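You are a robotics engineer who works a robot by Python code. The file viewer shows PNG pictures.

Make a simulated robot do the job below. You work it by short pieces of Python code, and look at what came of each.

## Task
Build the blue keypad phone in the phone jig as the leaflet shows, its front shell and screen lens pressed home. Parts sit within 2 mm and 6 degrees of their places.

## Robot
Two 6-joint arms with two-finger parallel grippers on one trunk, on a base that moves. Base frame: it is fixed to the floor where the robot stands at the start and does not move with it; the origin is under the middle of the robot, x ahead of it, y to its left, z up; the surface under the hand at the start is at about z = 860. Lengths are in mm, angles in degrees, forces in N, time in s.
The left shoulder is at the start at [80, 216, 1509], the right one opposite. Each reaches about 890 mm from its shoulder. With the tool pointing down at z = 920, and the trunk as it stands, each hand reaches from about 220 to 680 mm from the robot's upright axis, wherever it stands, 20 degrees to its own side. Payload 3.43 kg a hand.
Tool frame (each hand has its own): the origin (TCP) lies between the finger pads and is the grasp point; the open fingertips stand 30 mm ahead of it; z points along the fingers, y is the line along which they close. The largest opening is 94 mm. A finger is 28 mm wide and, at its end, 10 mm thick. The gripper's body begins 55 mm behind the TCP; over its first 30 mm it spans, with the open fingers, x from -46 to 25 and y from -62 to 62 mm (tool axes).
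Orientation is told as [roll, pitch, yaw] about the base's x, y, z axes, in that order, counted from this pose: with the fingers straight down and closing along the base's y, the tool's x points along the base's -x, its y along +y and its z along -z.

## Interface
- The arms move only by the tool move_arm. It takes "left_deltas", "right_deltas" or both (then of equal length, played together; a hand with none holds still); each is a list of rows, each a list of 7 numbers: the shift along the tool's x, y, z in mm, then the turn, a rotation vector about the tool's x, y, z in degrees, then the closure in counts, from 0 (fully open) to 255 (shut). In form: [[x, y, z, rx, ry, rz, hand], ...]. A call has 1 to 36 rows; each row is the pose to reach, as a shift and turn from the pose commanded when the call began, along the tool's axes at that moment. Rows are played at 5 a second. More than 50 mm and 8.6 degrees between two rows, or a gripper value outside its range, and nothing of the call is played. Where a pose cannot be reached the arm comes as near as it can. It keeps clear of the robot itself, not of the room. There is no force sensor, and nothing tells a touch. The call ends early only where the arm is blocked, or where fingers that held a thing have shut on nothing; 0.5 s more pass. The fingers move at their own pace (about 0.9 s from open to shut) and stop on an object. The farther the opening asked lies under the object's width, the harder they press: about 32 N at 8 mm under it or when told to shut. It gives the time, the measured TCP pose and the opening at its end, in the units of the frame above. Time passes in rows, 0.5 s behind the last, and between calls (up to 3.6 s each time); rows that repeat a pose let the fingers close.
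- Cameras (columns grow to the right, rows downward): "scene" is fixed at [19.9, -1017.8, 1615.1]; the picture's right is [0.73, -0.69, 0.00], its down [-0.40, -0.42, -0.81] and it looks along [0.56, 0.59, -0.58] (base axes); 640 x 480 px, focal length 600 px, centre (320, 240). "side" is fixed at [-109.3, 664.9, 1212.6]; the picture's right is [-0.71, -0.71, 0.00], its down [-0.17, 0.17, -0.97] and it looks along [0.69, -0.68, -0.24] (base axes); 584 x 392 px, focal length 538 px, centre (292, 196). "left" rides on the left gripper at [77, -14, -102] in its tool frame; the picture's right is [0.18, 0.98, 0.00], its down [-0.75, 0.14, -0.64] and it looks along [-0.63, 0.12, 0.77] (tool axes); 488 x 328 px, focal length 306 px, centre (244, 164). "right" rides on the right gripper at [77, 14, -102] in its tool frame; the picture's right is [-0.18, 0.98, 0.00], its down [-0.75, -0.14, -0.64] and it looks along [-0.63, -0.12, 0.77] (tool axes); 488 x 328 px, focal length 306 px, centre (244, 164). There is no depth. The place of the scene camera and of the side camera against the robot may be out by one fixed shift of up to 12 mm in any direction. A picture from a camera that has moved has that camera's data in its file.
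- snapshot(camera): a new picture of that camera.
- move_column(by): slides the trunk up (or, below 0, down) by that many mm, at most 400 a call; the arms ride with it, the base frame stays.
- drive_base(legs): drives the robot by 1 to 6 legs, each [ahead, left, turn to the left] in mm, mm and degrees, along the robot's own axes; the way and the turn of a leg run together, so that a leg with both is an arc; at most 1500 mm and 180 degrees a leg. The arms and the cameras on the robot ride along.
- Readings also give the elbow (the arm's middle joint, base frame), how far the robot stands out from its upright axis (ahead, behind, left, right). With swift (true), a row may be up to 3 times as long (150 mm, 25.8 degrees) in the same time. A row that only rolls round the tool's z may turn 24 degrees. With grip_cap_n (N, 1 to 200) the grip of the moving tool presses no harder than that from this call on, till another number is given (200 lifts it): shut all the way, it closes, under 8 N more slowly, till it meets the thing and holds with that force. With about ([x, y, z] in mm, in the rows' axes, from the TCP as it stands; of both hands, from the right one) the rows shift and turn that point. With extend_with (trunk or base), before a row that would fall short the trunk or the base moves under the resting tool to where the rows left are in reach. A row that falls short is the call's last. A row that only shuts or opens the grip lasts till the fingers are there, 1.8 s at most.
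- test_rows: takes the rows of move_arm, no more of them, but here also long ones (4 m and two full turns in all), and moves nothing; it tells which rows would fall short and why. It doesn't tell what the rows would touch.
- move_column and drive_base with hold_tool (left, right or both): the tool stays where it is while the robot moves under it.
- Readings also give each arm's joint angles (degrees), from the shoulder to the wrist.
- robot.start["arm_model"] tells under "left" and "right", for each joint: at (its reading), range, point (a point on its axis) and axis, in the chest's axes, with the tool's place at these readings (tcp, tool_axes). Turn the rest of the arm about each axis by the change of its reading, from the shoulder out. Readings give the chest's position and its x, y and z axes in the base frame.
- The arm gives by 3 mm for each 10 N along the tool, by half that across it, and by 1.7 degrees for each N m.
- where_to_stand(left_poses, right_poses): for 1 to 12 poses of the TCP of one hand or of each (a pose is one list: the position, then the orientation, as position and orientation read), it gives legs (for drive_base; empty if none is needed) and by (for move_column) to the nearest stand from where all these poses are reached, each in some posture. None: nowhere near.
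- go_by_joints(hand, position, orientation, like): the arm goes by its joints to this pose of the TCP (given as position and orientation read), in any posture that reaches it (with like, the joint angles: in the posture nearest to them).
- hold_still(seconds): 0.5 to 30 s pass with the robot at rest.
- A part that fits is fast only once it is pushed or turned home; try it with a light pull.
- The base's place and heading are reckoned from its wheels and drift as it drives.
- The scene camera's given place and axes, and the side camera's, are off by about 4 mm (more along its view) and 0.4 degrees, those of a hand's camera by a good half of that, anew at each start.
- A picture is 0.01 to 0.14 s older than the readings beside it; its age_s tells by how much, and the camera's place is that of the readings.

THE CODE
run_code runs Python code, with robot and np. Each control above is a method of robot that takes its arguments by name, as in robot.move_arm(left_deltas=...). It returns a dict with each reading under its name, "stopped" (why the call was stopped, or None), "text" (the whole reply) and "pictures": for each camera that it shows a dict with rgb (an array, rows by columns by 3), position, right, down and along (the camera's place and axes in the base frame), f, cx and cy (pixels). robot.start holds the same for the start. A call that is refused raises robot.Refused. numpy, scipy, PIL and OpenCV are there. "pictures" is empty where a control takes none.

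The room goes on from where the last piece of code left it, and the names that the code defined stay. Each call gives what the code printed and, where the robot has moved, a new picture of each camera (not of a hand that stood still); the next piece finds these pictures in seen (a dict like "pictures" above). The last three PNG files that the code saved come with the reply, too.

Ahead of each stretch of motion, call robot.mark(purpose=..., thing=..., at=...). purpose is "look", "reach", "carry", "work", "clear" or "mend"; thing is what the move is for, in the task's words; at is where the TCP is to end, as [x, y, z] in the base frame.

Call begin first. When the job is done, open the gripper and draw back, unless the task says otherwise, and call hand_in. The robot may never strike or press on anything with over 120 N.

Request:
begin()

```text
The code runs in /workdir/runs/start0.
t: 0.0
left_position: [529.6, 358.5, 1080.8]
left_orientation: [-0.1, 0.0, 0.0]
left_opening: 93.9
left_joint angles: [17.6, 21.5, 0.0, 93.5, 0.0, -115.0, -17.6]
left_elbow: [240.1, 265.6, 1184.1]
right_position: [615.5, -169.9, 1120.8]
right_orientation: [0.0, -0.1, 0.0]
right_opening: 93.7
right_joint angles: [-4.9, 33.8, 0.0, 80.6, 0.0, -114.4, 4.9]
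right_elbow: [311.4, -197.9, 1229.3]
trunk travel left (down, up): [-840.0, 0.0]
robot x, y, heading: [0.4, -0.0, -0.1]
stands out: [661.0, 332.0, 420.0, 304.0]
chest position: [1.2, 0.8, 1508.7]
chest axes: [[1.0, 0.0, -0.0003], [0.0, 1.0, 0.0], [0.0003, 0.0, 1.0]]
at 0 s; pictures: scene, right, left, side
```

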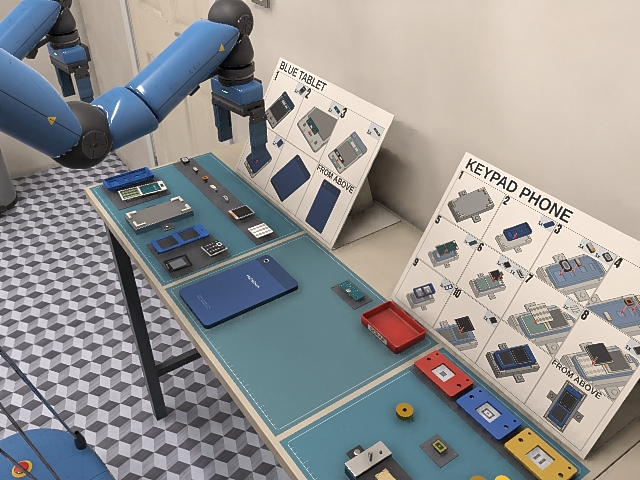

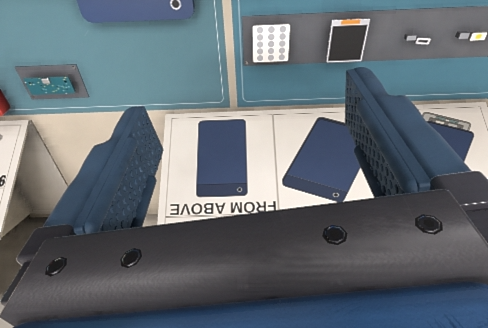

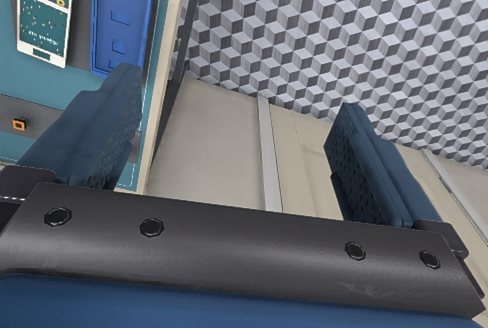

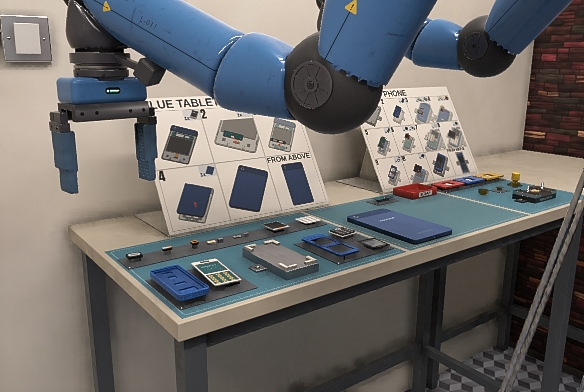

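```python
from PIL import Image
import cv2, json
print(robot.start.keys())
for k,v in robot.start.items():
    if k not in('pictures','text'): print(k,v)
for k,p in robot.start['pictures'].items():
    print(k,{a:b for a,b in p.items() if a!='rgb'})
def crop(p,box,s,name):
    im=Image.fromarray(p['rgb'] if isinstance(p,dict) else p).crop(box)
    im=im.resize((int(im.width*s),int(im.height*s)),Image.LANCZOS); im.save(name)
P=robot.start['pictures']
crop(P['scene'],(390,140,640,470),4,'a.png')
crop(P['scene'],(80,140,310,300),5,'b.png')
crop(P['side'],(100,200,410,320),4,'c.png')
```

```text
dict_keys(['stopped', 'text', 't', 'left_position', 'left_orientation', 'left_opening', 'left_joint angles', 'left_elbow', 'right_position', 'right_orientation', 'right_opening', 'right_joint angles', 'right_elbow', 'trunk travel left (down, up)', 'robot x, y, heading', 'stands out', 'chest position', 'chest axes', 'pictures', 'arm_model'])
stopped None
t 0.0
left_position [529.6, 358.5, 1080.8]
left_orientation [-0.1, 0.0, 0.0]
left_opening 93.9
left_joint angles [17.6, 21.5, 0.0, 93.5, 0.0, -115.0, -17.6]
left_elbow [240.1, 265.6, 1184.1]
right_position [615.5, -169.9, 1120.8]
right_orientation [0.0, -0.1, 0.0]
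right_opening 93.7
right_joint angles [-4.9, 33.8, 0.0, 80.6, 0.0, -114.4, 4.9]
right_elbow [311.4, -197.9, 1229.3]
trunk travel left (down, up) [-840.0, 0.0]
robot x, y, heading [0.4, -0.0, -0.1]
stands out [661.0, 332.0, 420.0, 304.0]
chest position [1.2, 0.8, 1508.7]
chest axes [[1.0, 0.0, -0.0003], [0.0, 1.0, 0.0], [0.0003, 0.0, 1.0]]
arm_model {'left': {'at': [17.56, 21.47, 0.0, 93.52, 0.0, -114.99, -17.56], 'range': [[-107.0, 107.0], [-66.0, 124.0], [0.0, 0.0], [2.0, 147.0], [-164.0, 164.0], [-115.0, 115.0], [-172.0, 172.0]], 'point': [[79.6, 215.6, 102.1], [79.6, 215.6, 0.2], [117.5, 227.6, -100.9], [239.0, 266.0, -323.5], [341.7, 298.5, -314.0], [528.3, 357.6, -222.8], [528.3, 357.6, -292.8]], 'axis': [[-0.0003, 0.0, 1.0], [0.3018, -0.9534, 0.0], [0.0, 0.0, 0.0], [0.3018, -0.9534, 0.0], [-0.864, -0.2735, -0.4227], [0.3018, -0.9534, 0.0], [-0.0002, -0.0001, 1.0]], 'slides': [False, False, False, False, False, False, False], 'tcp': [528.3, 357.6, -427.8], 'tool_axes': [[-1.0, 0.0, -0.0002], [0.0, 1.0, 0.0001], [0.0002, 0.0001, -1.0]]}, 'right': {'at': [-4.89, 33.8, 0.0, 80.63, 0.0, -114.42, 4.88], 'range': [[-107.0, 107.0], [-66.0, 124.0], [0.0, 0.0], [2.0, 147.0], [-164.0, 164.0], [-115.0, 115.0], [-172.0, 172.0]], 'point': [[79.6, -215.7, 102.1], [79.6, -215.7, 0.2], [139.9, -210.5, -90.1], [311.2, -195.9, -280.3], [418.6, -186.7, -271.9], [614.5, -170.0, -182.6], [614.5, -170.0, -252.6]], 'axis': [[0.0003, 0.0, -1.0], [0.0852, -0.9964, 0.0], [0.0, 0.0, 0.0], [0.0852, -0.9964, 0.0], [0.9071, 0.0775, 0.4138], [0.0852, -0.9964, 0.0], [0.0004, 0.0, -1.0]], 'slides': [False, False, False, False, False, False, False], 'tcp': [614.6, -170.0, -387.6], 'tool_axes': [[-1.0, 0.0, -0.0004], [0.0, 1.0, 0.0], [0.0004, 0.0, -1.0]]}}
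scene {'position': array([   19.9, -1017.8,  1615.1]), 'right': array([ 0.7269, -0.6867,  0.    ]), 'down': array([-0.3982, -0.4215, -0.8147]), 'along': array([ 0.5595,  0.5922, -0.5798]), 'f': 599.6, 'cx': 320.0, 'cy': 240.0, 'age_s': 0.033}
right {'position': array([ 541.3, -156.6, 1222.3]), 'right': array([ 1.846e-01,  9.828e-01, -6.000e-04]), 'down': array([ 0.754 , -0.1412,  0.6415]), 'along': array([ 0.6304, -0.1189, -0.7671]), 'f': 306.2, 'cx': 244.0, 'cy': 164.0, 'age_s': 0.025}
left {'position': array([ 450.3,  344.4, 1182. ]), 'right': array([-1.843e-01,  9.829e-01,  4.000e-04]), 'down': array([0.7538, 0.1411, 0.6418]), 'along': array([ 0.6308,  0.1186, -0.7669]), 'f': 306.2, 'cx': 244.0, 'cy': 164.0, 'age_s': 0.046}
side {'position': array([-109.3,  664.9, 1212.6]), 'right': array([-0.7051, -0.7091,  0.    ]), 'down': array([-0.172 ,  0.171 , -0.9702]), 'along': array([ 0.6879, -0.6841, -0.2425]), 'f': 538.5, 'cx': 292.0, 'cy': 196.0, 'age_s': 0.019}
at 0 s; pictures: a.png, b.png, c.png
```

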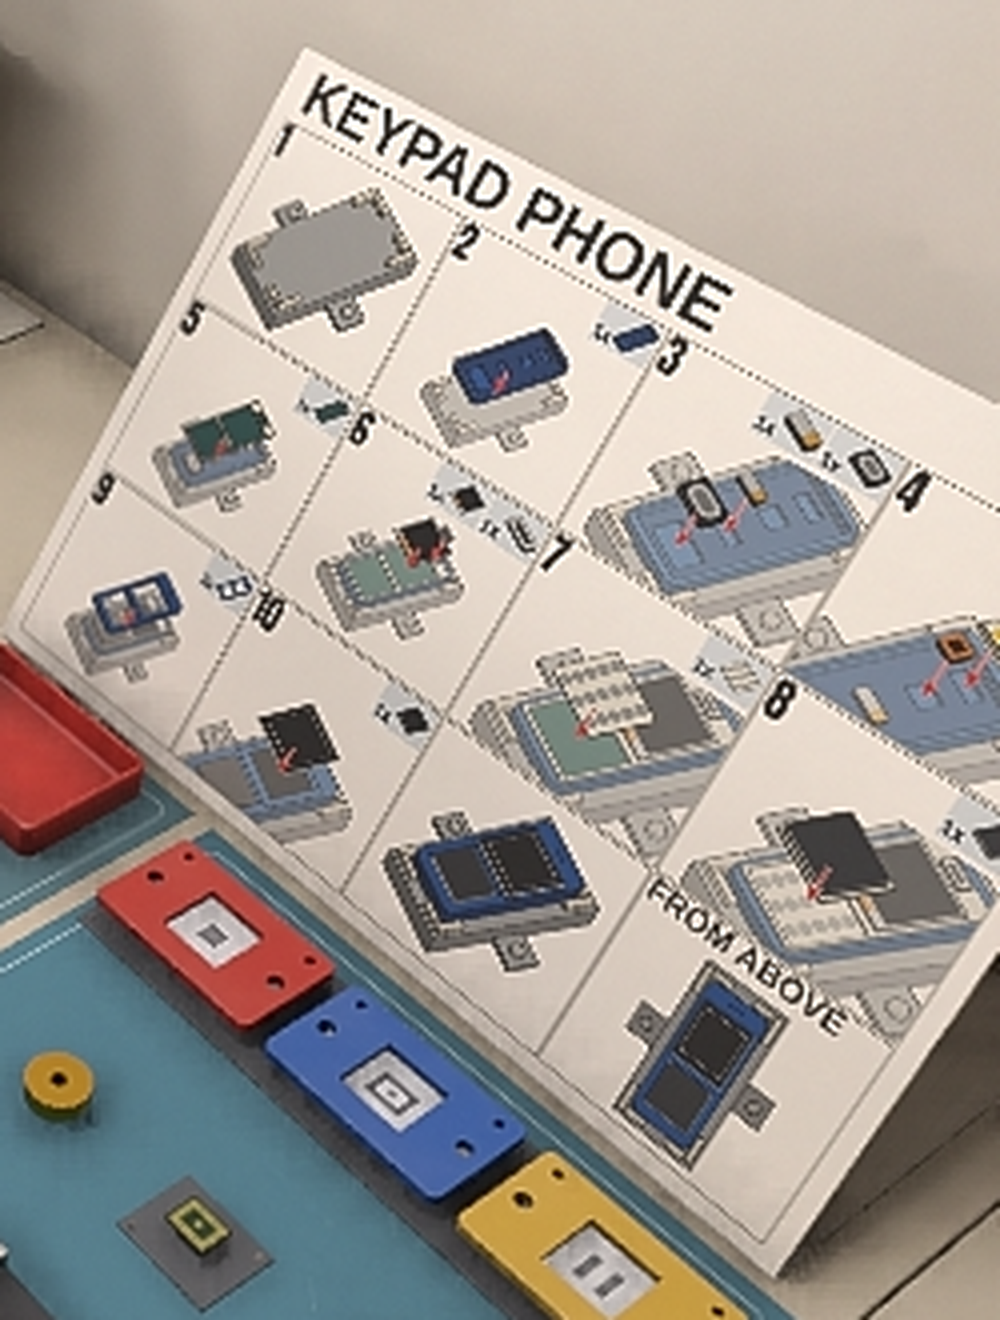

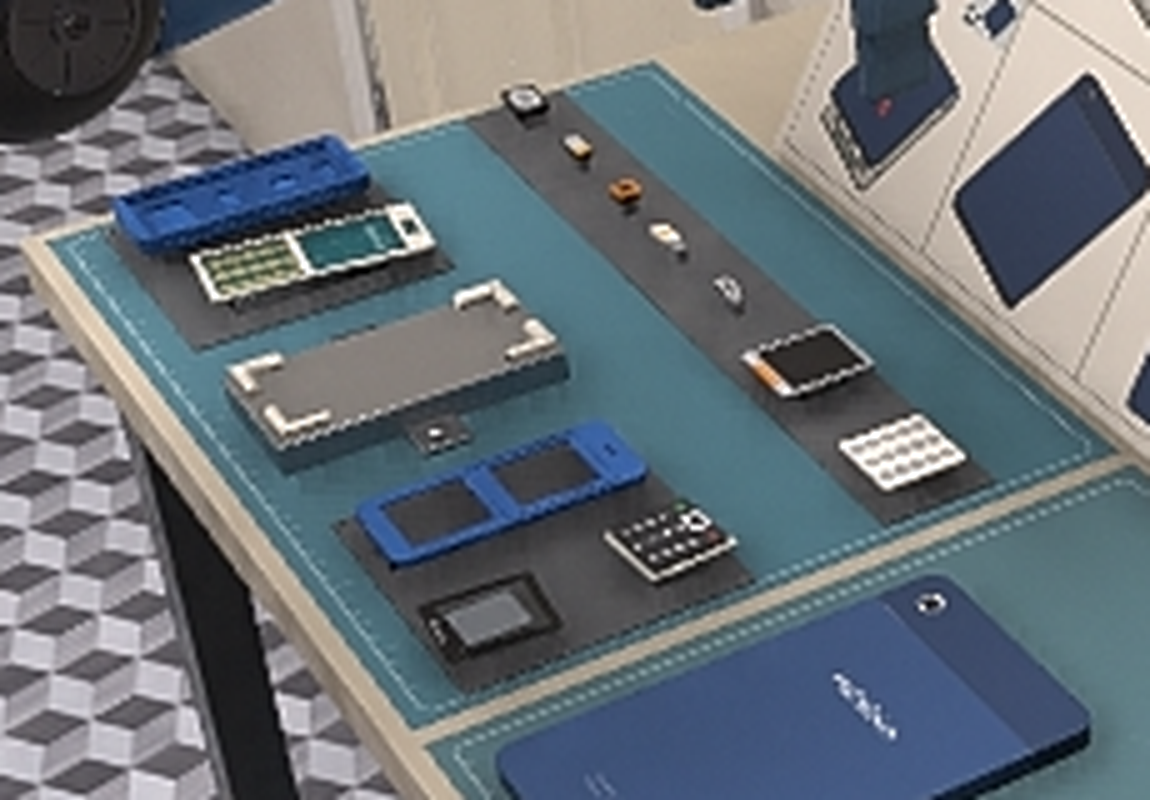

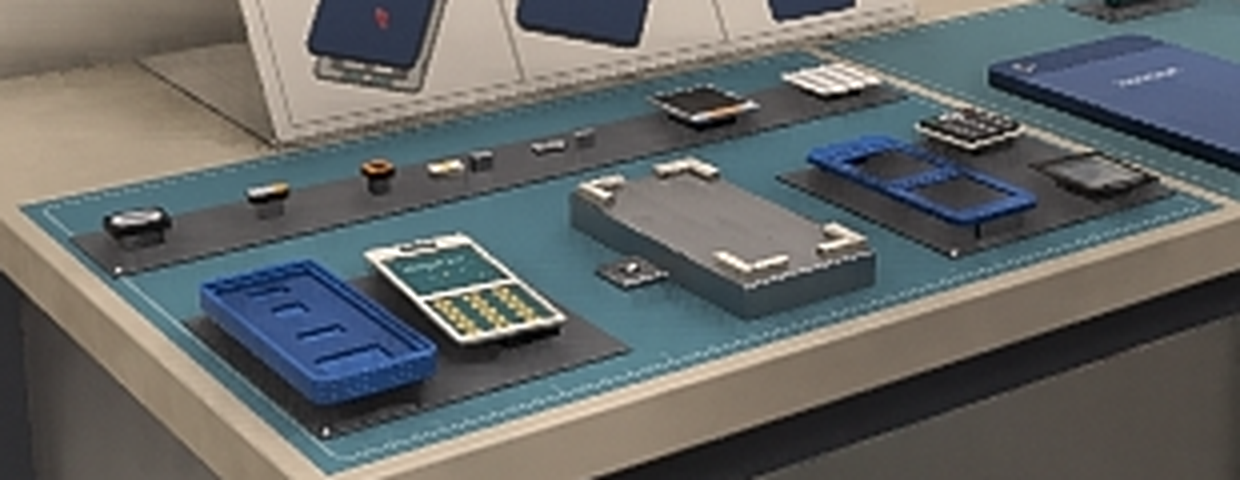

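```python
import time
def snap(cam,n=6):
    ims=[]
    for i in range(n):
        r=robot.snapshot(camera=cam); p=r['pictures'][cam]; ims.append(p['rgb'].astype(np.float32))
    q=dict(p); q['f32']=np.mean(ims,0); q['rgb']=np.clip(q['f32']+0.5,0,255).astype(np.uint8)
    q['std']=float(np.std(ims,0).mean()); q['r']={k:v for k,v in r.items() if k not in('pictures',)}
    return q
t0=time.time()
S=snap('scene',10); D=snap('side',10); L0=snap('left',6); R0=snap('right',6)
print(time.time()-t0,S['std'],D['std'],L0['std'],R0['std'], S['r'])
# rectify leaflet
src=np.float32([[466,152],[668,254],[584,459],[391,297]])
H=cv2.getPerspectiveTransform(src,np.float32([[0,0],[1400,0],[1400,1100],[0,1100]]))
w=cv2.warpPerspective(S['rgb'],H,(1400,1100),flags=cv2.INTER_LANCZOS4)
Image.fromarray(w).save('a.png')
crop(S,(520,215,640,345),9,'b.png')
crop(D,(350,80,490,200),8,'c.png')
```

```text
10.397261142730713 0.7208606004714966 0.7051199674606323 3.20743465423584 3.766885757446289 {'stopped': None, 'text': 'taken', 'taken': ''}
at 0 s; pictures: a.png, b.png, c.png
```

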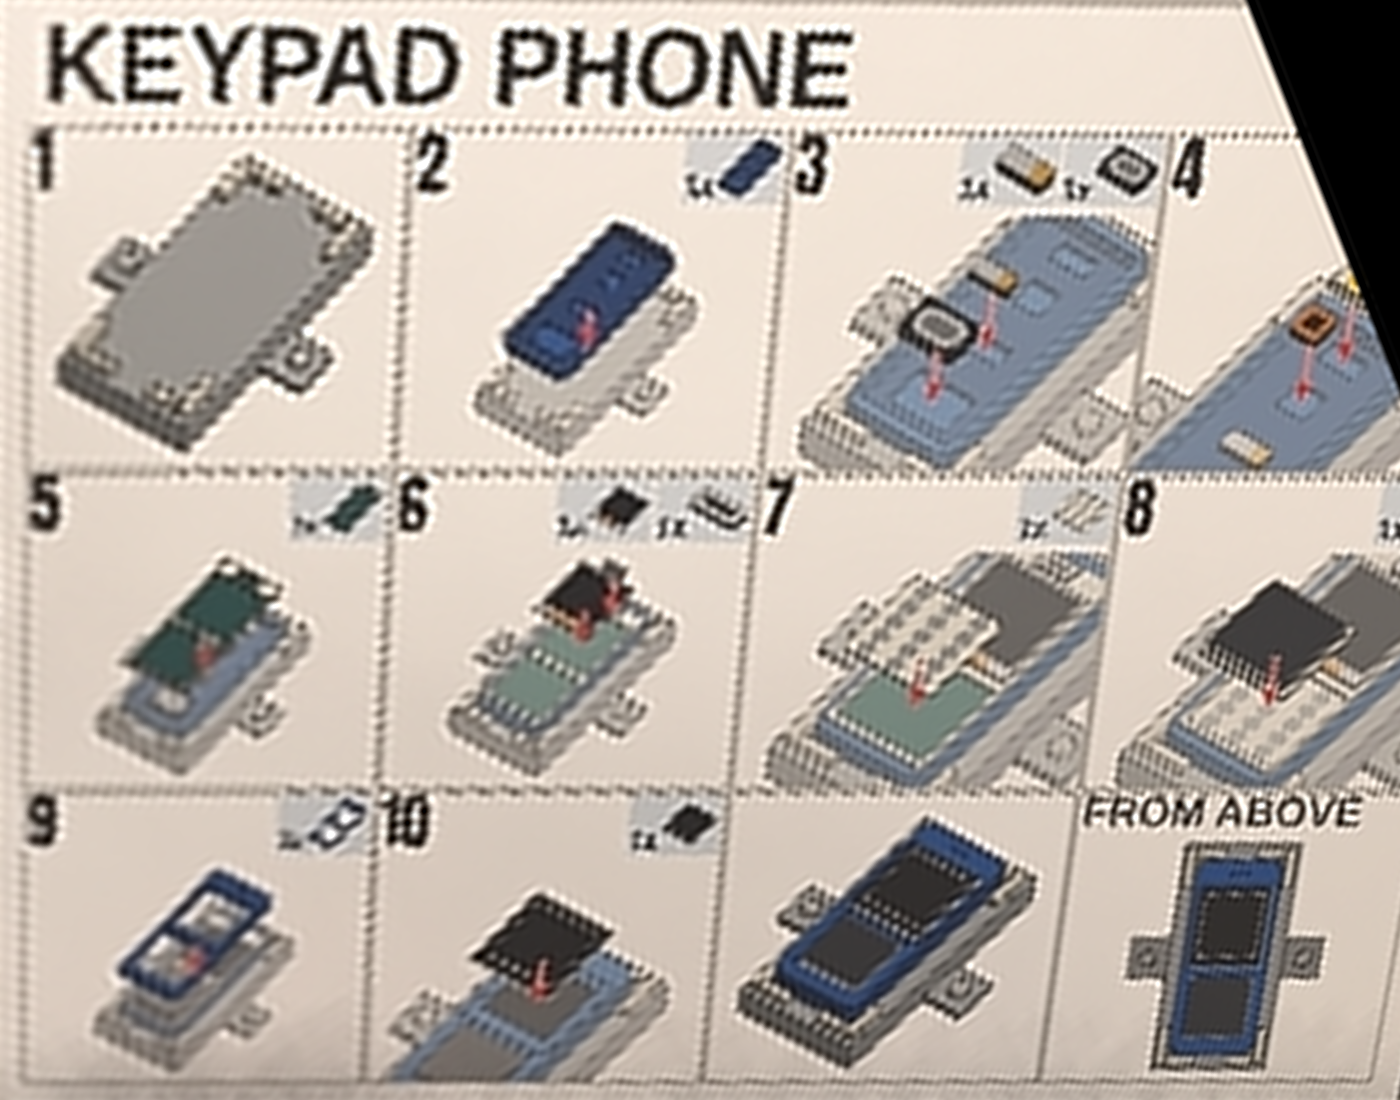

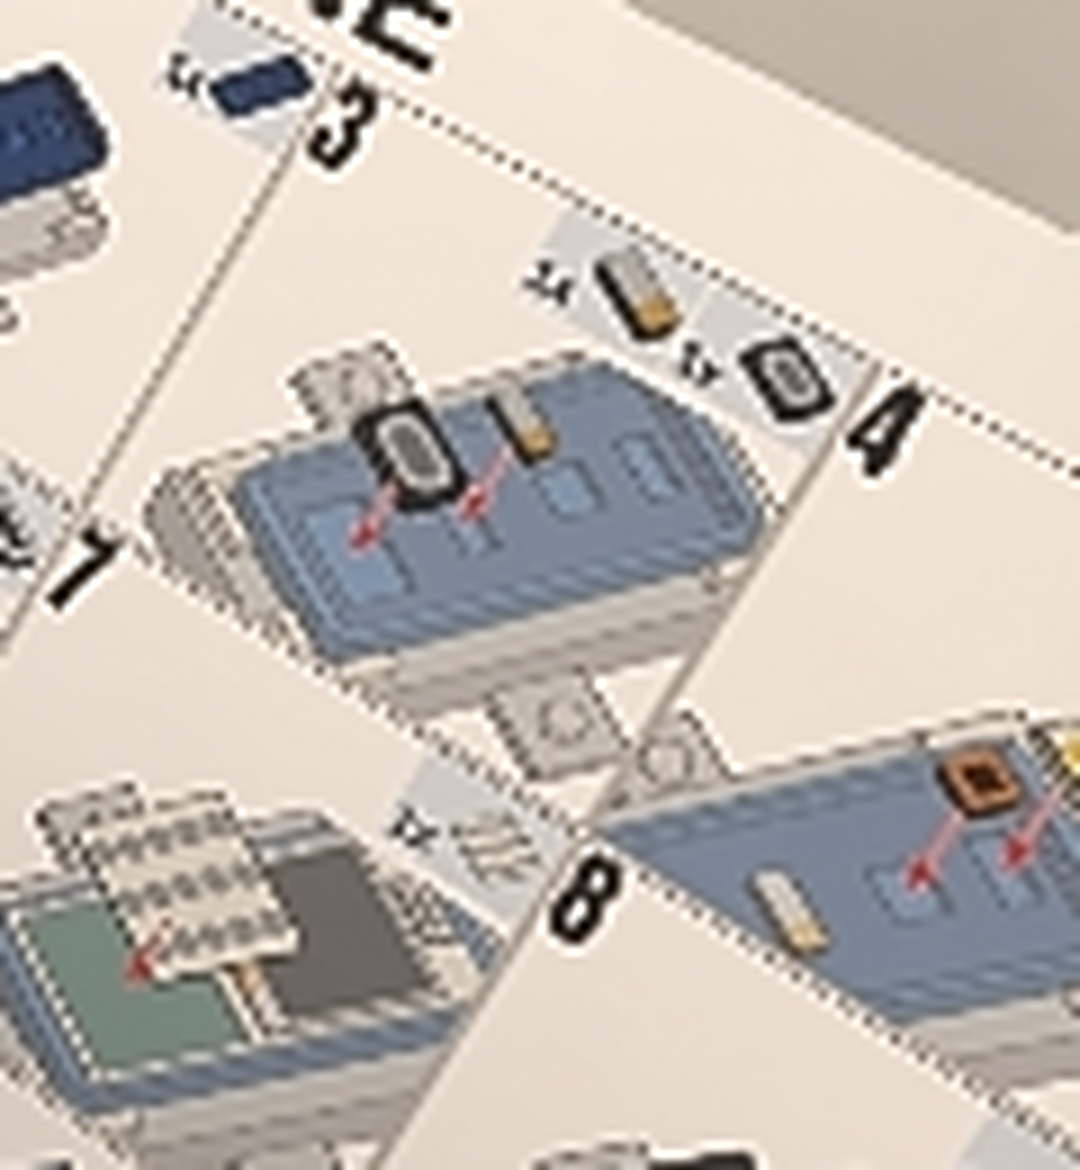

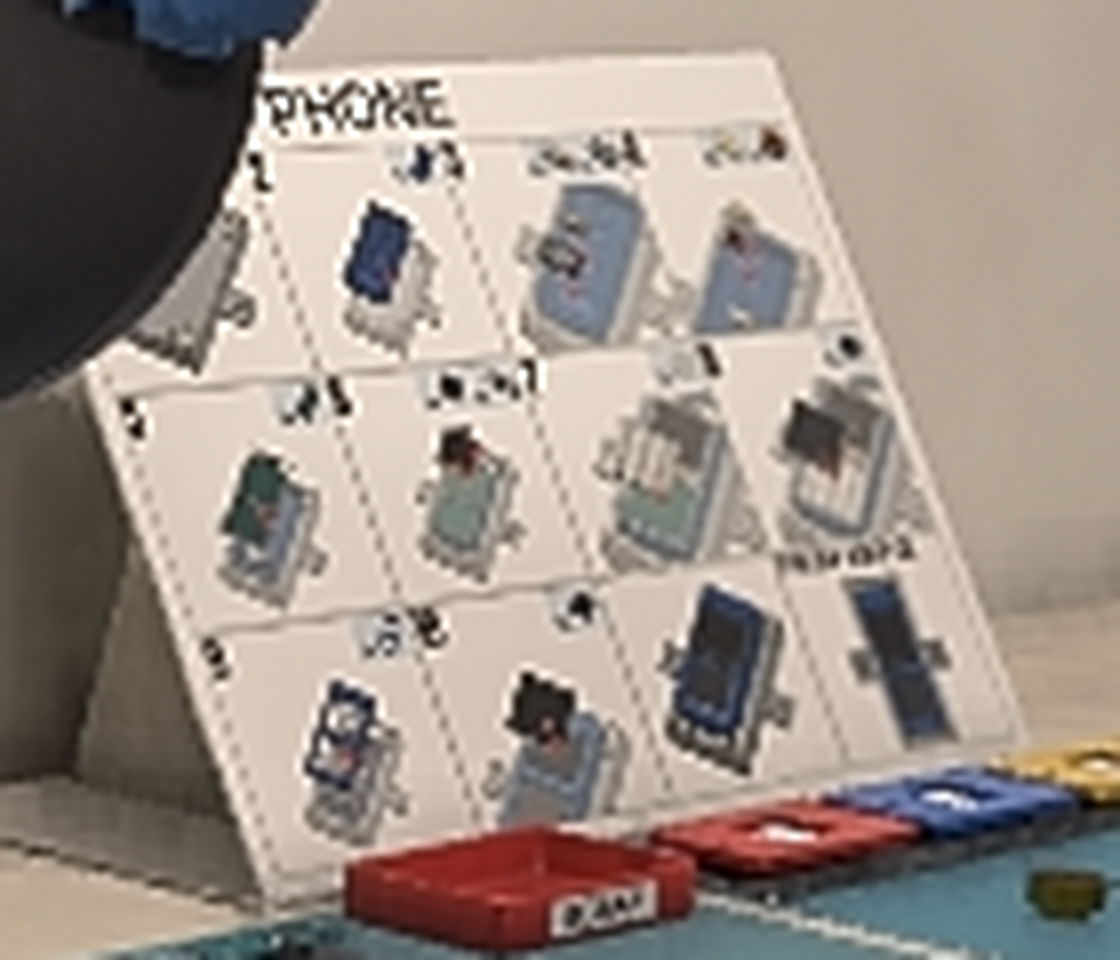

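```python
from scipy.spatial.transform import Rotation as Rot
from PIL import ImageDraw
def proj(p,X):
    X=np.asarray(X,float); d=X-np.asarray(p['position'])
    z=d@np.asarray(p['along'])
    return np.stack([p['cx']+p['f']*(d@np.asarray(p['right']))/z, p['cy']+p['f']*(d@np.asarray(p['down']))/z],-1)
def ray(p,u,v):
    d=np.asarray(p['along'])+np.asarray(p['right'])*(u-p['cx'])/p['f']+np.asarray(p['down'])*(v-p['cy'])/p['f']
    return d/np.linalg.norm(d)
def onz(p,u,v,z):
    d=ray(p,u,v); o=np.asarray(p['position']); return o+d*(z-o[2])/d[2]
def tri(obs):
    A=np.zeros((3,3));b=np.zeros(3)
    for p,u,v in obs:
        d=ray(p,u,v);M=np.eye(3)-np.outer(d,d);A+=M;b+=M@np.asarray(p['position'])
    X=np.linalg.solve(A,b)
    return X,[np.round(proj(p,X)-[u,v],1) for p,u,v in obs]
def ortho(p,xr,yr,z,s,name=None,grid=10,gamma=1.0,lab=1):
    # up = +x, left = +y ; continuous px coords (pixel centre = i+0.5)
    W=int((yr[1]-yr[0])*s);Hh=int((xr[1]-xr[0])*s)
    ys=yr[1]-(np.arange(W)+.5)/s; xs=xr[1]-(np.arange(Hh)+.5)/s
    X=np.stack(np.broadcast_arrays(xs[:,None],ys[None,:],z),-1)
    uv=(proj(p,X)-0.5).astype(np.float32)
    src=p.get('f32',p['rgb'].astype(np.float32))
    o=cv2.remap(src,uv[...,0],uv[...,1],cv2.INTER_CUBIC)
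    o=np.clip(o,0,255)
    if name:
        im=Image.fromarray((255*(o/255)**gamma).astype(np.uint8)); d=ImageDraw.Draw(im,'RGBA')
        if grid:
            gx=np.arange(np.ceil(xr[0]/grid)*grid,xr[1],grid); gy=np.arange(np.ceil(yr[0]/grid)*grid,yr[1],grid)
            for x in gx:
                r=(xr[1]-x)*s; d.line([(0,r),(8,r)],fill=(255,255,0,255))
                if round(x/grid)%lab==0: d.text((10,r-5),'%g'%x,fill=(255,255,0,255))
                for y in gy:
                    c=(yr[1]-y)*s; d.line([(c-2,r),(c+2,r)],fill=(255,0,0,200)); d.line([(c,r-2),(c,r+2)],fill=(255,0,0,200))
            for y in gy:
                c=(yr[1]-y)*s; d.line([(c,0),(c,8)],fill=(255,255,0,255))
                if round(y/grid)%lab==0: d.text((c-8,10),'%g'%y,fill=(255,255,0,255))
        im.save(name)
    return o
np.set_printoptions(precision=2,suppress=True,linewidth=160)
ortho(S,(330,680),(-220,280),870,2.6,'a.png',grid=20)
ortho(D,(330,680),(-220,280),870,2.6,'b.png',grid=20)
crop(R0,(230,0,488,90),5,'c.png')
```

```text
at 0 s; pictures: a.png, b.png, c.png
```

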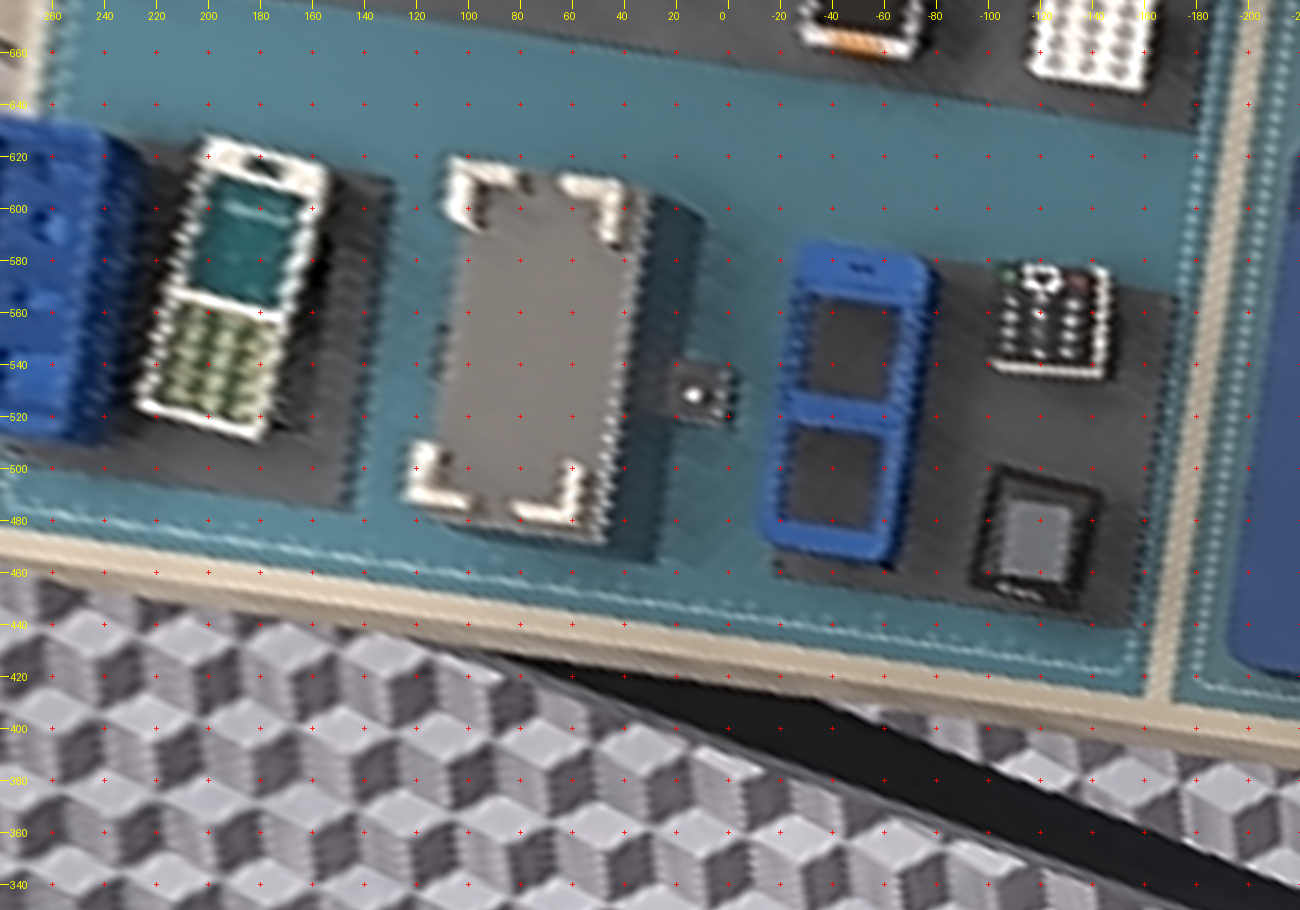

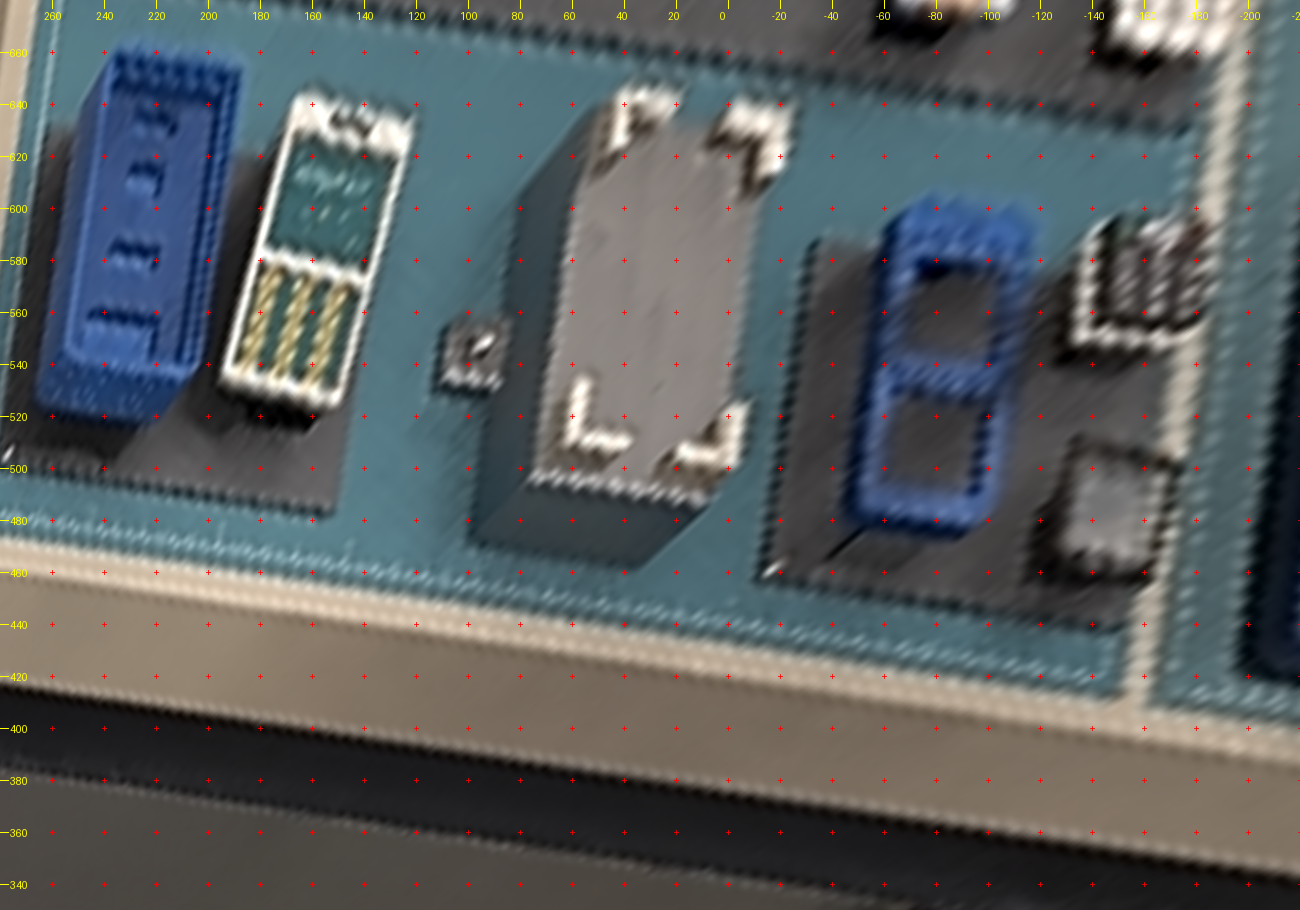

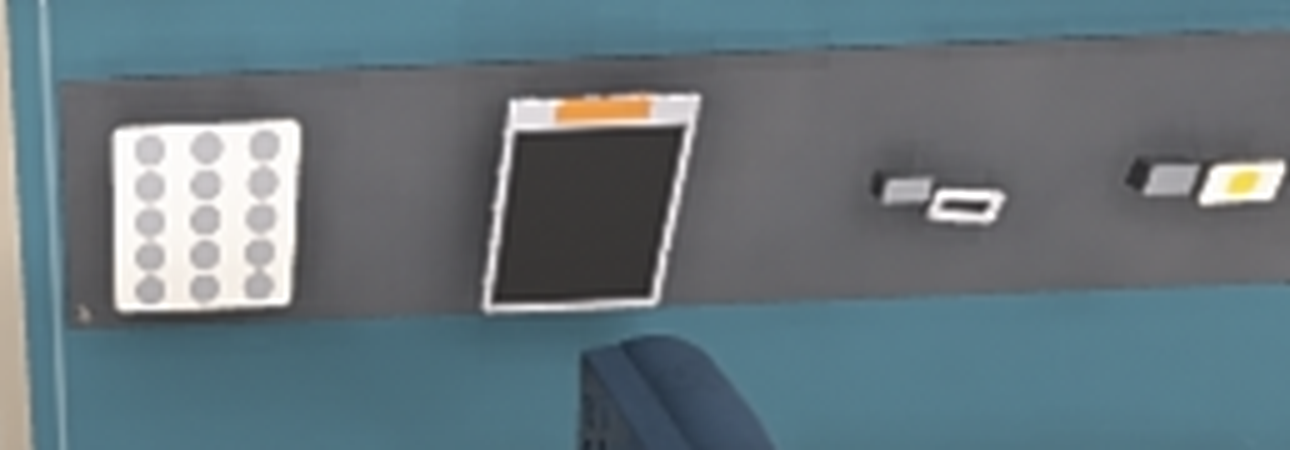

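```python
crop(D,(115,225,265,270),9,'a.png')
crop(S,(170,150,260,225),12,'b.png')
crop(L0,(0,0,170,200),6,'c.png')
```

```text
at 0 s; pictures: a.png, b.png, c.png
```

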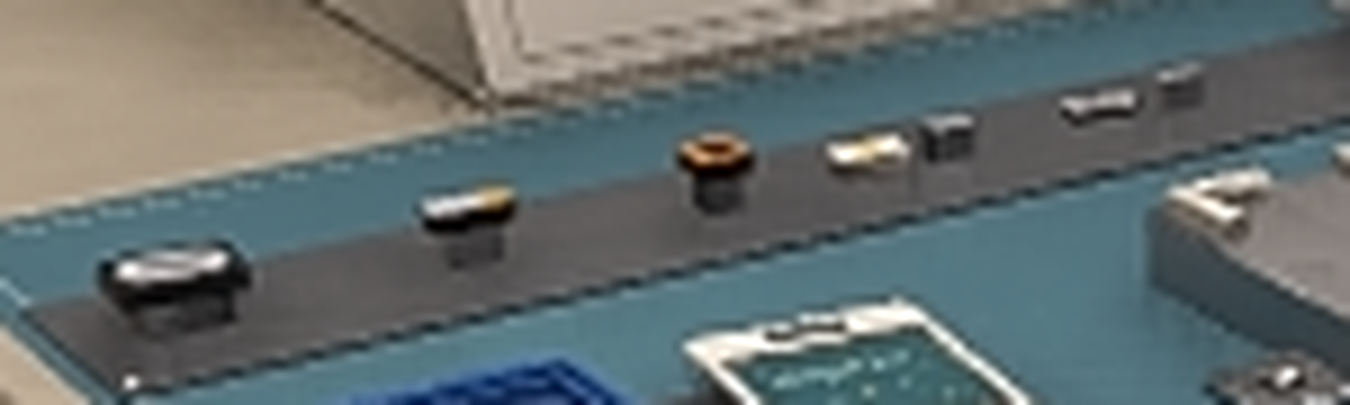

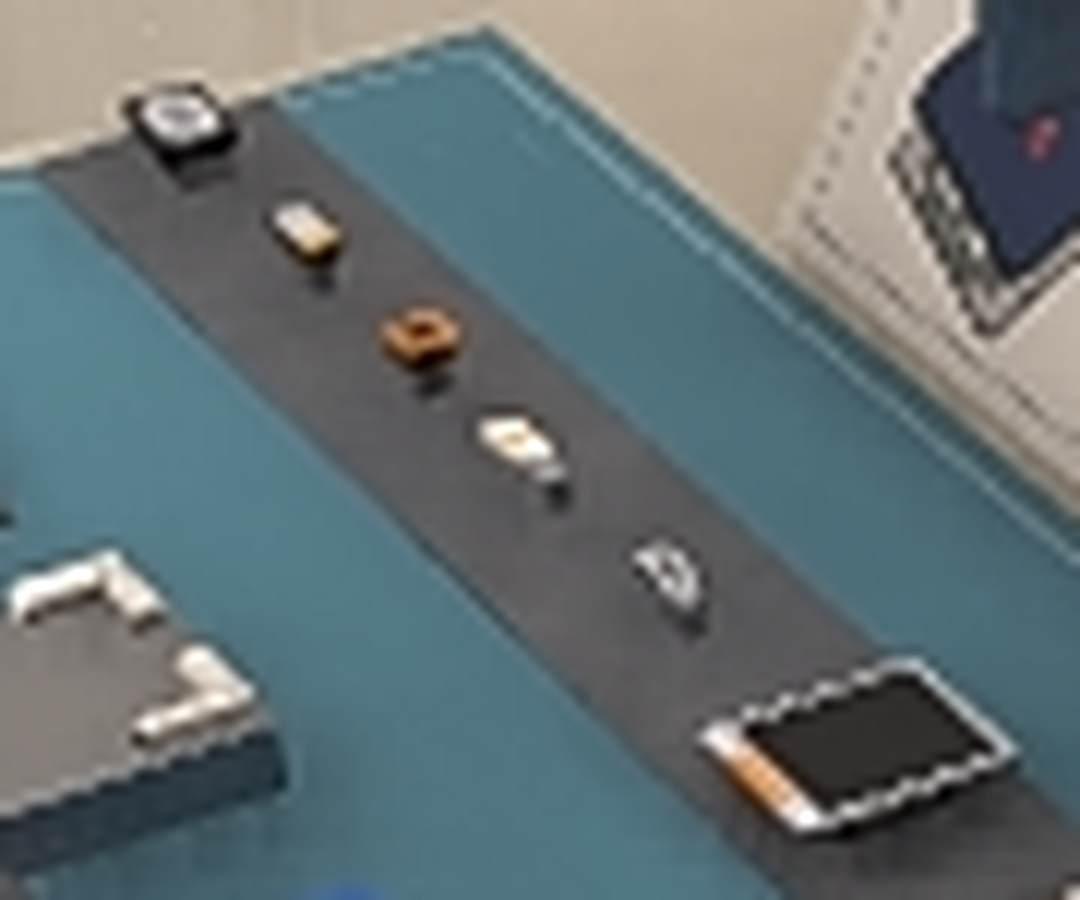

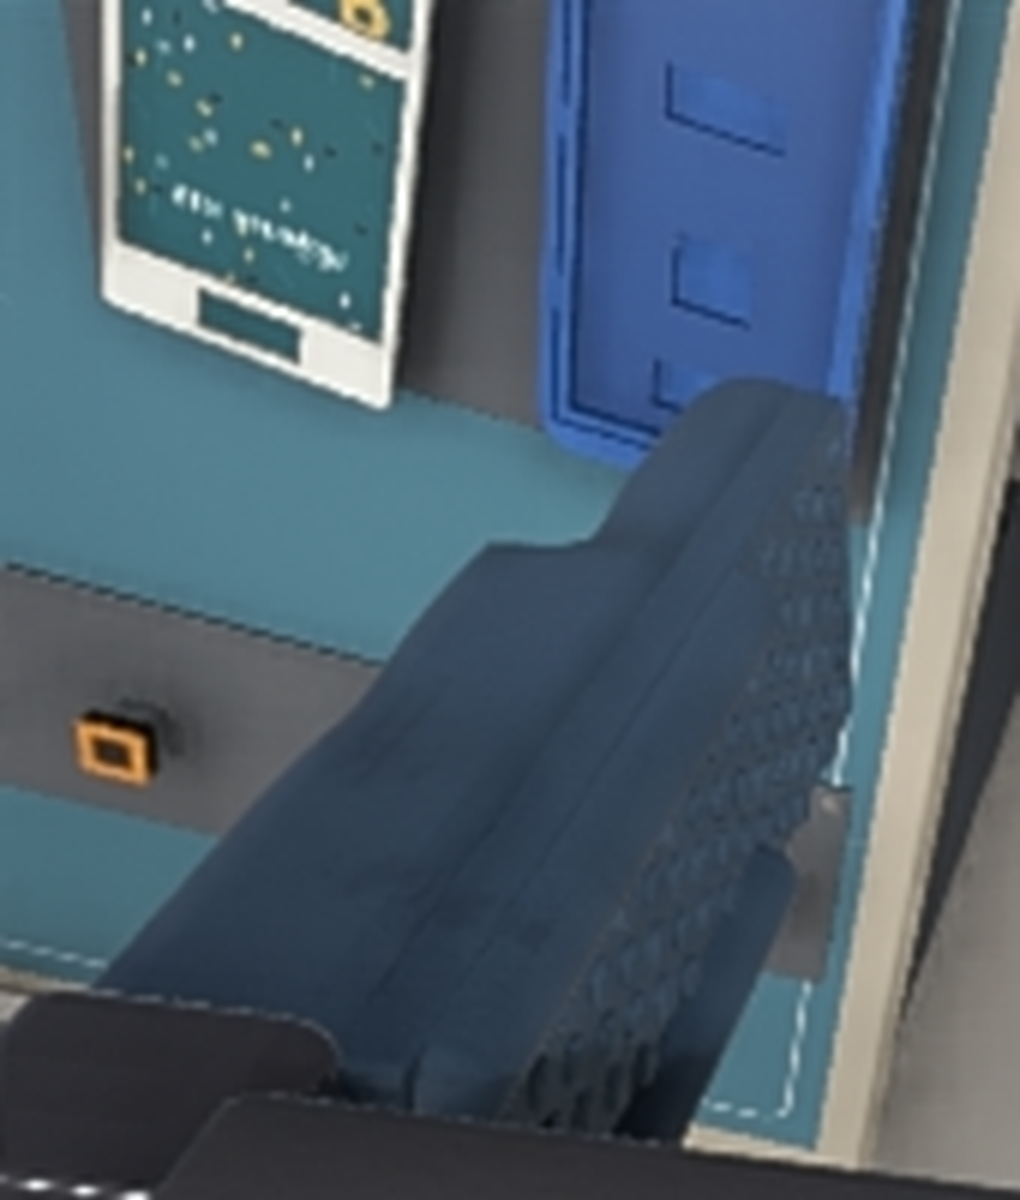

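```python
for q in (L0,R0): print({a:b for a,b in q.items() if a not in('rgb','f32')})
sc=lambda x,y:(S,170+x/12,150+y/12); sd=lambda x,y:(D,115+x/9,225+y/9)
sb=lambda x,y:(S,80+x/5,140+y/5); sdc=lambda x,y:(D,100+x/4,200+y/4)
l0=lambda x,y:(L0,x/6,y/6); r0=lambda x,y:(R0,230+x/5,y/5)
pts={'spk':[sc(178,116),sd(172,264)],'mot':[sc(306,226),sd(468,202)],'cam':[sc(422,330),sd(716,150),l0(110,750)],
'torch':[sc(515,438),sd(866,148),r0(1243,183)],'ear':[sc(660,565),sd(1100,100),r0(966,205)],
'screen':[sb(810,360),sdc(703,103),r0(592,205)],'dome':[sb(903,452),sdc(832,77),r0(206,218)],
'boardear':[sb(411,227),sdc(420,246),l0(250,328)],
'jig':[sb(393,362),sdc(722,212)],'shell':[sb(243,184),sdc(320,320)],'front':[sb(500,488),sdc(920,175)],'keys':[sb(670,538),sdc(970,124)],'lens':[sb(490,615),sdc(1095,170)]}
for k,o in pts.items():
    X,e=tri(o[:2]); print(k,X,e, [ (z,onz(*o[2],z)) for z in (X[2],X[2]-9)] if len(o)>2 else '')
print('leaflet',tri([(S,279,57),(D,0,0)])[0] if 0 else '', onz(D,168.5,235.5,870), onz(S,331,249,870), tri([(S,395,115),(D,295,91)]))
```

```text
{'position': array([ 450.3,  344.4, 1182. ]), 'right': array([-0.18,  0.98,  0.  ]), 'down': array([0.75, 0.14, 0.64]), 'along': array([ 0.63,  0.12, -0.77]), 'f': 306.2, 'cx': 244.0, 'cy': 164.0, 'age_s': 0.046, 'std': 3.20743465423584, 'r': {'stopped': None, 'text': 'taken', 'taken': ''}}
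{'position': array([ 541.3, -156.6, 1222.3]), 'right': array([ 0.18,  0.98, -0.  ]), 'down': array([ 0.75, -0.14,  0.64]), 'along': array([ 0.63, -0.12, -0.77]), 'f': 306.2, 'cx': 244.0, 'cy': 164.0, 'age_s': 0.025, 'std': 3.766885757446289, 'r': {'stopped': None, 'text': 'taken', 'taken': ''}}
spk [718.55 232.11 883.51] [array([ 0.1, -0.2]), array([0.2, 0.3])] 
mot [710.4  170.97 883.47] [array([ 0. , -0.1]), array([0.1, 0.1])] 
cam [702.22 116.53 883.68] [array([0., 0.]), array([-0. , -0.1])] [(np.float64(883.6799883403107), array([685.96, 125.21, 883.68])), (np.float64(874.6799883403107), array([693.07, 118.6 , 874.68]))]
torch [698.97  80.24 875.58] [array([ 0.1, -0.2]), array([0.2, 0.2])] [(np.float64(875.5782002949454), array([694.85,  75.62, 875.58])), (np.float64(866.5782002949454), array([698.83,  81.65, 866.58]))]
ear [692.17  21.5  874.31] [array([ 0.1, -0.2]), array([0.2, 0.2])] [(np.float64(874.3076135308913), array([689.15,  17.54, 874.31])), (np.float64(865.3076135308913), array([692.98,  22.04, 865.31]))]
screen [675.19 -67.45 880.74] [array([0., 0.]), array([-0. , -0.1])] [(np.float64(880.737301195776), array([671.41, -65.66, 880.74])), (np.float64(871.737301195776), array([674.84, -63.26, 871.74]))]
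dome [ 661.71 -151.37  879.49] [array([ 0.1, -0.3]), array([0.2, 0.2])] [(np.float64(879.4850477411692), array([ 659.11, -148.55,  879.49])), (np.float64(870.4850477411692), array([ 662.2 , -148.34,  870.49]))]
boardear [607.67 160.78 881.08] [array([ 0.1, -0.2]), array([0.2, 0.2])] [(np.float64(881.0760474723998), array([596.31, 168.84, 881.08])), (np.float64(872.0760474723998), array([600.68, 163.59, 872.08]))]
jig [534.02  52.6  887.2 ] [array([ 0.1, -0.5]), array([0.4, 0.5])] 
shell [562.78 241.56 886.7 ] [array([-0.1,  0.6]), array([-0.6, -0.9])] 
front [517.59 -58.7  881.95] [array([ 0., -0.]), array([ 0., -0.])] 
keys [ 550.91 -135.72  881.11] [array([ 0.2, -0.5]), array([0.4, 0.4])] 
lens [ 468.19 -128.17  879.4 ] [array([ 0.1, -0.2]), array([0.1, 0.1])] 
leaflet  [804.9  109.02 870.  ] [ 733.32 -296.3   870.  ] (array([ 874.85, -325.19, 1138.42]), [array([ 0.1, -0.6]), array([0.2, 0.4])])
at 0 s; pictures: none, as the robot has not moved
```

```python
LP=[[562,243,905,0,0,-8],[560,170,905,0,0,-8],[716,232,900,0,0,82],[708,172,900,0,0,82],[698,82,893,0,0,82],[692,22,893,0,0,82],[533,54,910,0,0,-8],[490,60,990,0,0,82],[560,243,1000,0,0,-8]]
RP=[[674,-64,900,0,0,-8],[662,-149,900,0,0,-8],[517,-57,900,0,0,-8],[468,-127,900,0,0,-8],[468,-127,990,0,0,-8],[500,58,990,0,0,-8],[560,50,915,0,0,-8]]
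print(robot.where_to_stand(left_poses=LP,right_poses=RP))
print(robot.where_to_stand(left_poses=LP[2:]+RP[:5]))
a1=np.hypot(167.2,323.7); a2=np.hypot(303.5,100.7)
def reach(P,bx,dz,side=1,by=0):
    sh=np.array([80+bx,216*side+by,1509+dz]); w=np.array(P[:3],float)+[0,0,205]
    h=np.hypot(*(w-sh)[:2]); v=sh[2]-w[2]; d=np.hypot(h,v)
    c=(a2**2+d*d-a1**2)/(2*a2*d)
    if c>1: return (round(a1+a2-d),None)
    pit=np.degrees(np.arccos(c)-np.arctan2(v,h))
    return (round(a1+a2-d),round(18.36-pit))
for bx,dz in ((0,-200),(60,-100),(100,-50),(120,0),(140,0),(120,-30)):
    print(bx,dz,[reach(p,bx,dz) for p in LP]); print('    L',[reach(p,bx,dz) for p in RP]); print('    R',[reach(p,bx,dz,-1) for p in RP])
crop(S,(0,180,320,480),3,'a.png')
print(onz(S,160,418,0),[onz(S,110,470,z) for z in(150,250,350)],[onz(S,60,430,z) for z in(150,250,350)])
```

```text
{'stopped': None, 'text': 'legs: [[225.0, 0.0, 0.0]]\nby: 0.0', 'legs': [[225.0, 0.0, 0.0]], 'by': 0.0, 'pictures': {}}
{'stopped': None, 'text': 'legs: [[225.0, -150.0, 0.0]]\nby: 0.0', 'legs': [[225.0, -150.0, 0.0]], 'by': 0.0, 'pictures': {}}
0 -200 [(162, -3), (162, -3), (16, 23), (22, 21), (17, 23), (8, 27), (165, -4), (231, -20), (192, -17)]
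    L [(-4, None), (-33, None), (130, 1), (127, 2), (154, -12), (221, -19), (142, -2)]
    R [(38, 16), (64, 11), (176, -4), (237, -8), (270, -23), (170, -13), (104, 3)]
60 -100 [(166, 9), (166, 9), (33, 27), (38, 26), (31, 28), (21, 31), (167, 9), (245, -7), (216, -7)]
    L [(9, 35), (-22, None), (128, 13), (120, 14), (163, -1), (236, -7), (148, 10)]
    R [(51, 23), (76, 19), (174, 10), (228, 8), (282, -9), (184, -3), (109, 13)]
100 -50 [(166, 17), (166, 17), (42, 30), (47, 29), (39, 32), (28, 34), (165, 16), (248, 1), (226, 0)]
    L [(15, 37), (-17, None), (124, 20), (113, 21), (164, 5), (240, 1), (148, 16)]
    R [(58, 27), (82, 24), (170, 17), (219, 17), (283, 0), (187, 3), (110, 19)]
120 0 [(145, 25), (145, 25), (29, 39), (34, 37), (25, 40), (14, 44), (143, 24), (229, 9), (212, 8)]
    L [(1, 51), (-30, None), (103, 28), (90, 29), (147, 13), (222, 9), (129, 24)]
    R [(43, 36), (67, 32), (147, 26), (191, 26), (262, 10), (171, 11), (91, 27)]
140 0 [(158, 25), (158, 25), (44, 35), (49, 34), (40, 37), (29, 39), (155, 24), (242, 9), (227, 8)]
    L [(15, 43), (-17, None), (113, 27), (99, 28), (157, 12), (235, 9), (141, 24)]
    R [(58, 33), (82, 30), (158, 26), (202, 26), (274, 10), (182, 11), (103, 26)]
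120 -30 [(166, 20), (167, 20), (47, 32), (52, 31), (43, 33), (32, 35), (165, 19), (249, 4), (231, 3)]
    L [(19, 38), (-13, None), (123, 23), (110, 24), (164, 8), (242, 4), (149, 19)]
    R [(61, 29), (86, 26), (169, 20), (215, 20), (284, 4), (188, 6), (110, 22)]
[506.05 260.5    0.  ] [array([269.75,  83.96, 150.  ]), array([252.7 ,   8.76, 250.  ]), array([235.64, -66.44, 350.  ])] [array([226.42, 304.71, 150.  ]), array([212.32, 214.44, 250.  ]), array([198.23, 124.17, 350.  ])]
at 0 s; pictures: scene, side, a.png
```

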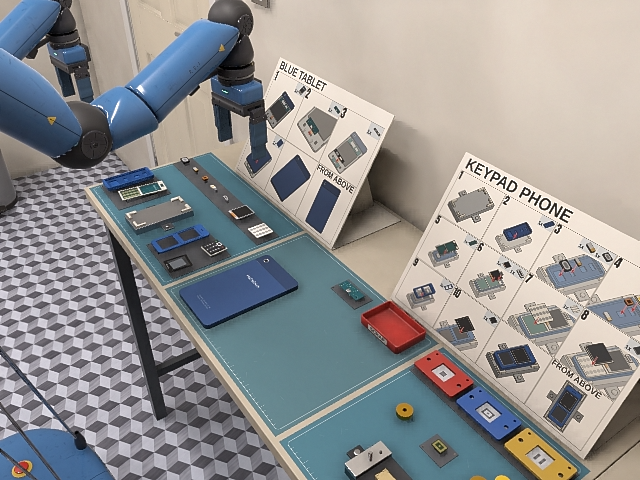

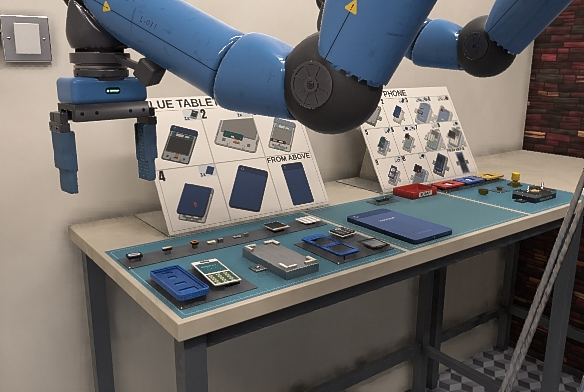

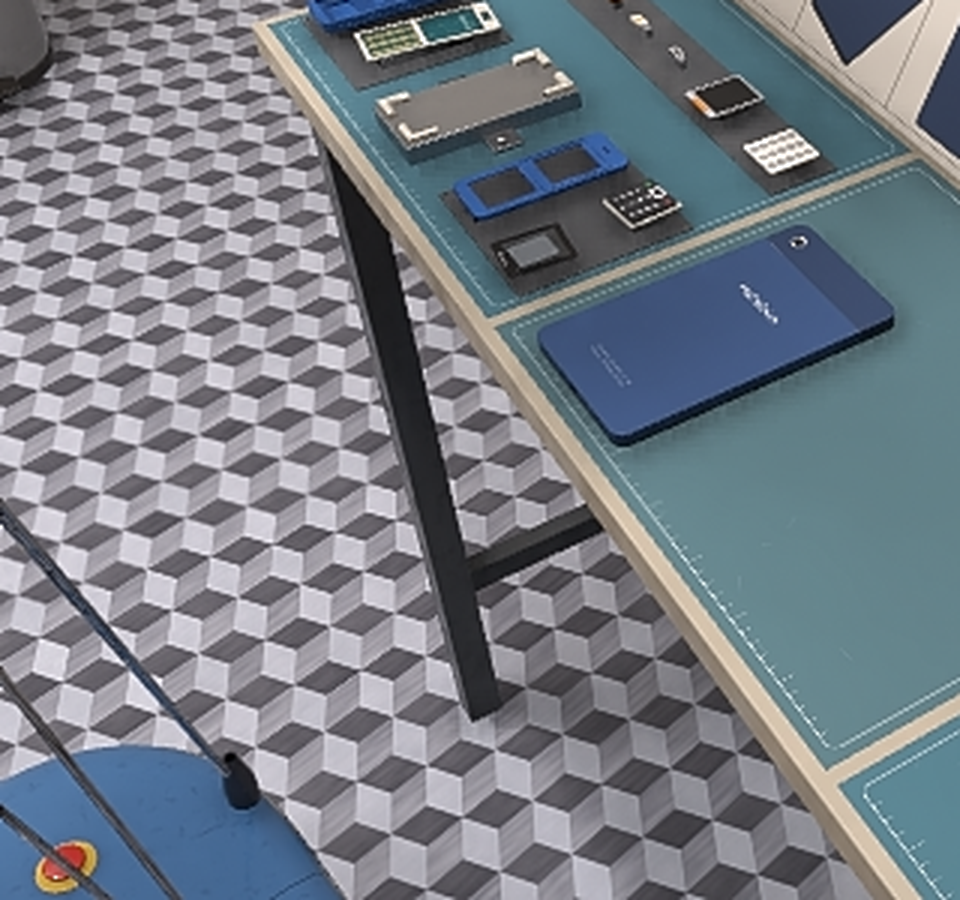

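```python
print([reach(p,170,0,1,-140) for p in LP+RP])
robot.mark(purpose="reach",thing="back shell (stand within reach of the phone kit)",at=[700,218,1081])
r=robot.drive_base(legs=[[170,-140,0]])
print(r['text'])
```

```text
[(151, 25), (170, 25), (48, 35), (66, 32), (76, 32), (78, 31), (198, 24), (289, 11), (219, 8), (82, 30), (65, 32), (182, 26), (182, 26), (251, 9), (282, 10), (186, 23)]
t: 2.2
left_position: [700.3, 214.8, 1080.5]
left_orientation: [0.1, 0.2, -0.2]
left_opening: 93.9
left_joint angles: [17.5, 21.5, 0.0, 93.5, 0.0, -115.0, -17.6]
left_elbow: [408.9, 126.8, 1185.5]
right_position: [785.8, -314.3, 1119.9]
right_orientation: [0.1, 0.0, -0.1]
right_opening: 93.7
right_joint angles: [-4.9, 33.8, 0.0, 80.6, 0.0, -114.4, 4.9]
right_elbow: [481.4, -333.9, 1229.6]
trunk travel left (down, up): [-840.0, 0.0]
robot x, y, heading: [171.5, -144.3, -0.0]
stands out: [663.0, 394.0, 418.0, 380.0]
chest position: [171.9, -144.2, 1508.3]
chest axes: [[1.0, -0.0025, -0.0019], [0.0025, 1.0, 0.002], [0.0019, -0.002, 1.0]]
at 2 s; pictures: scene, right, left, side
```

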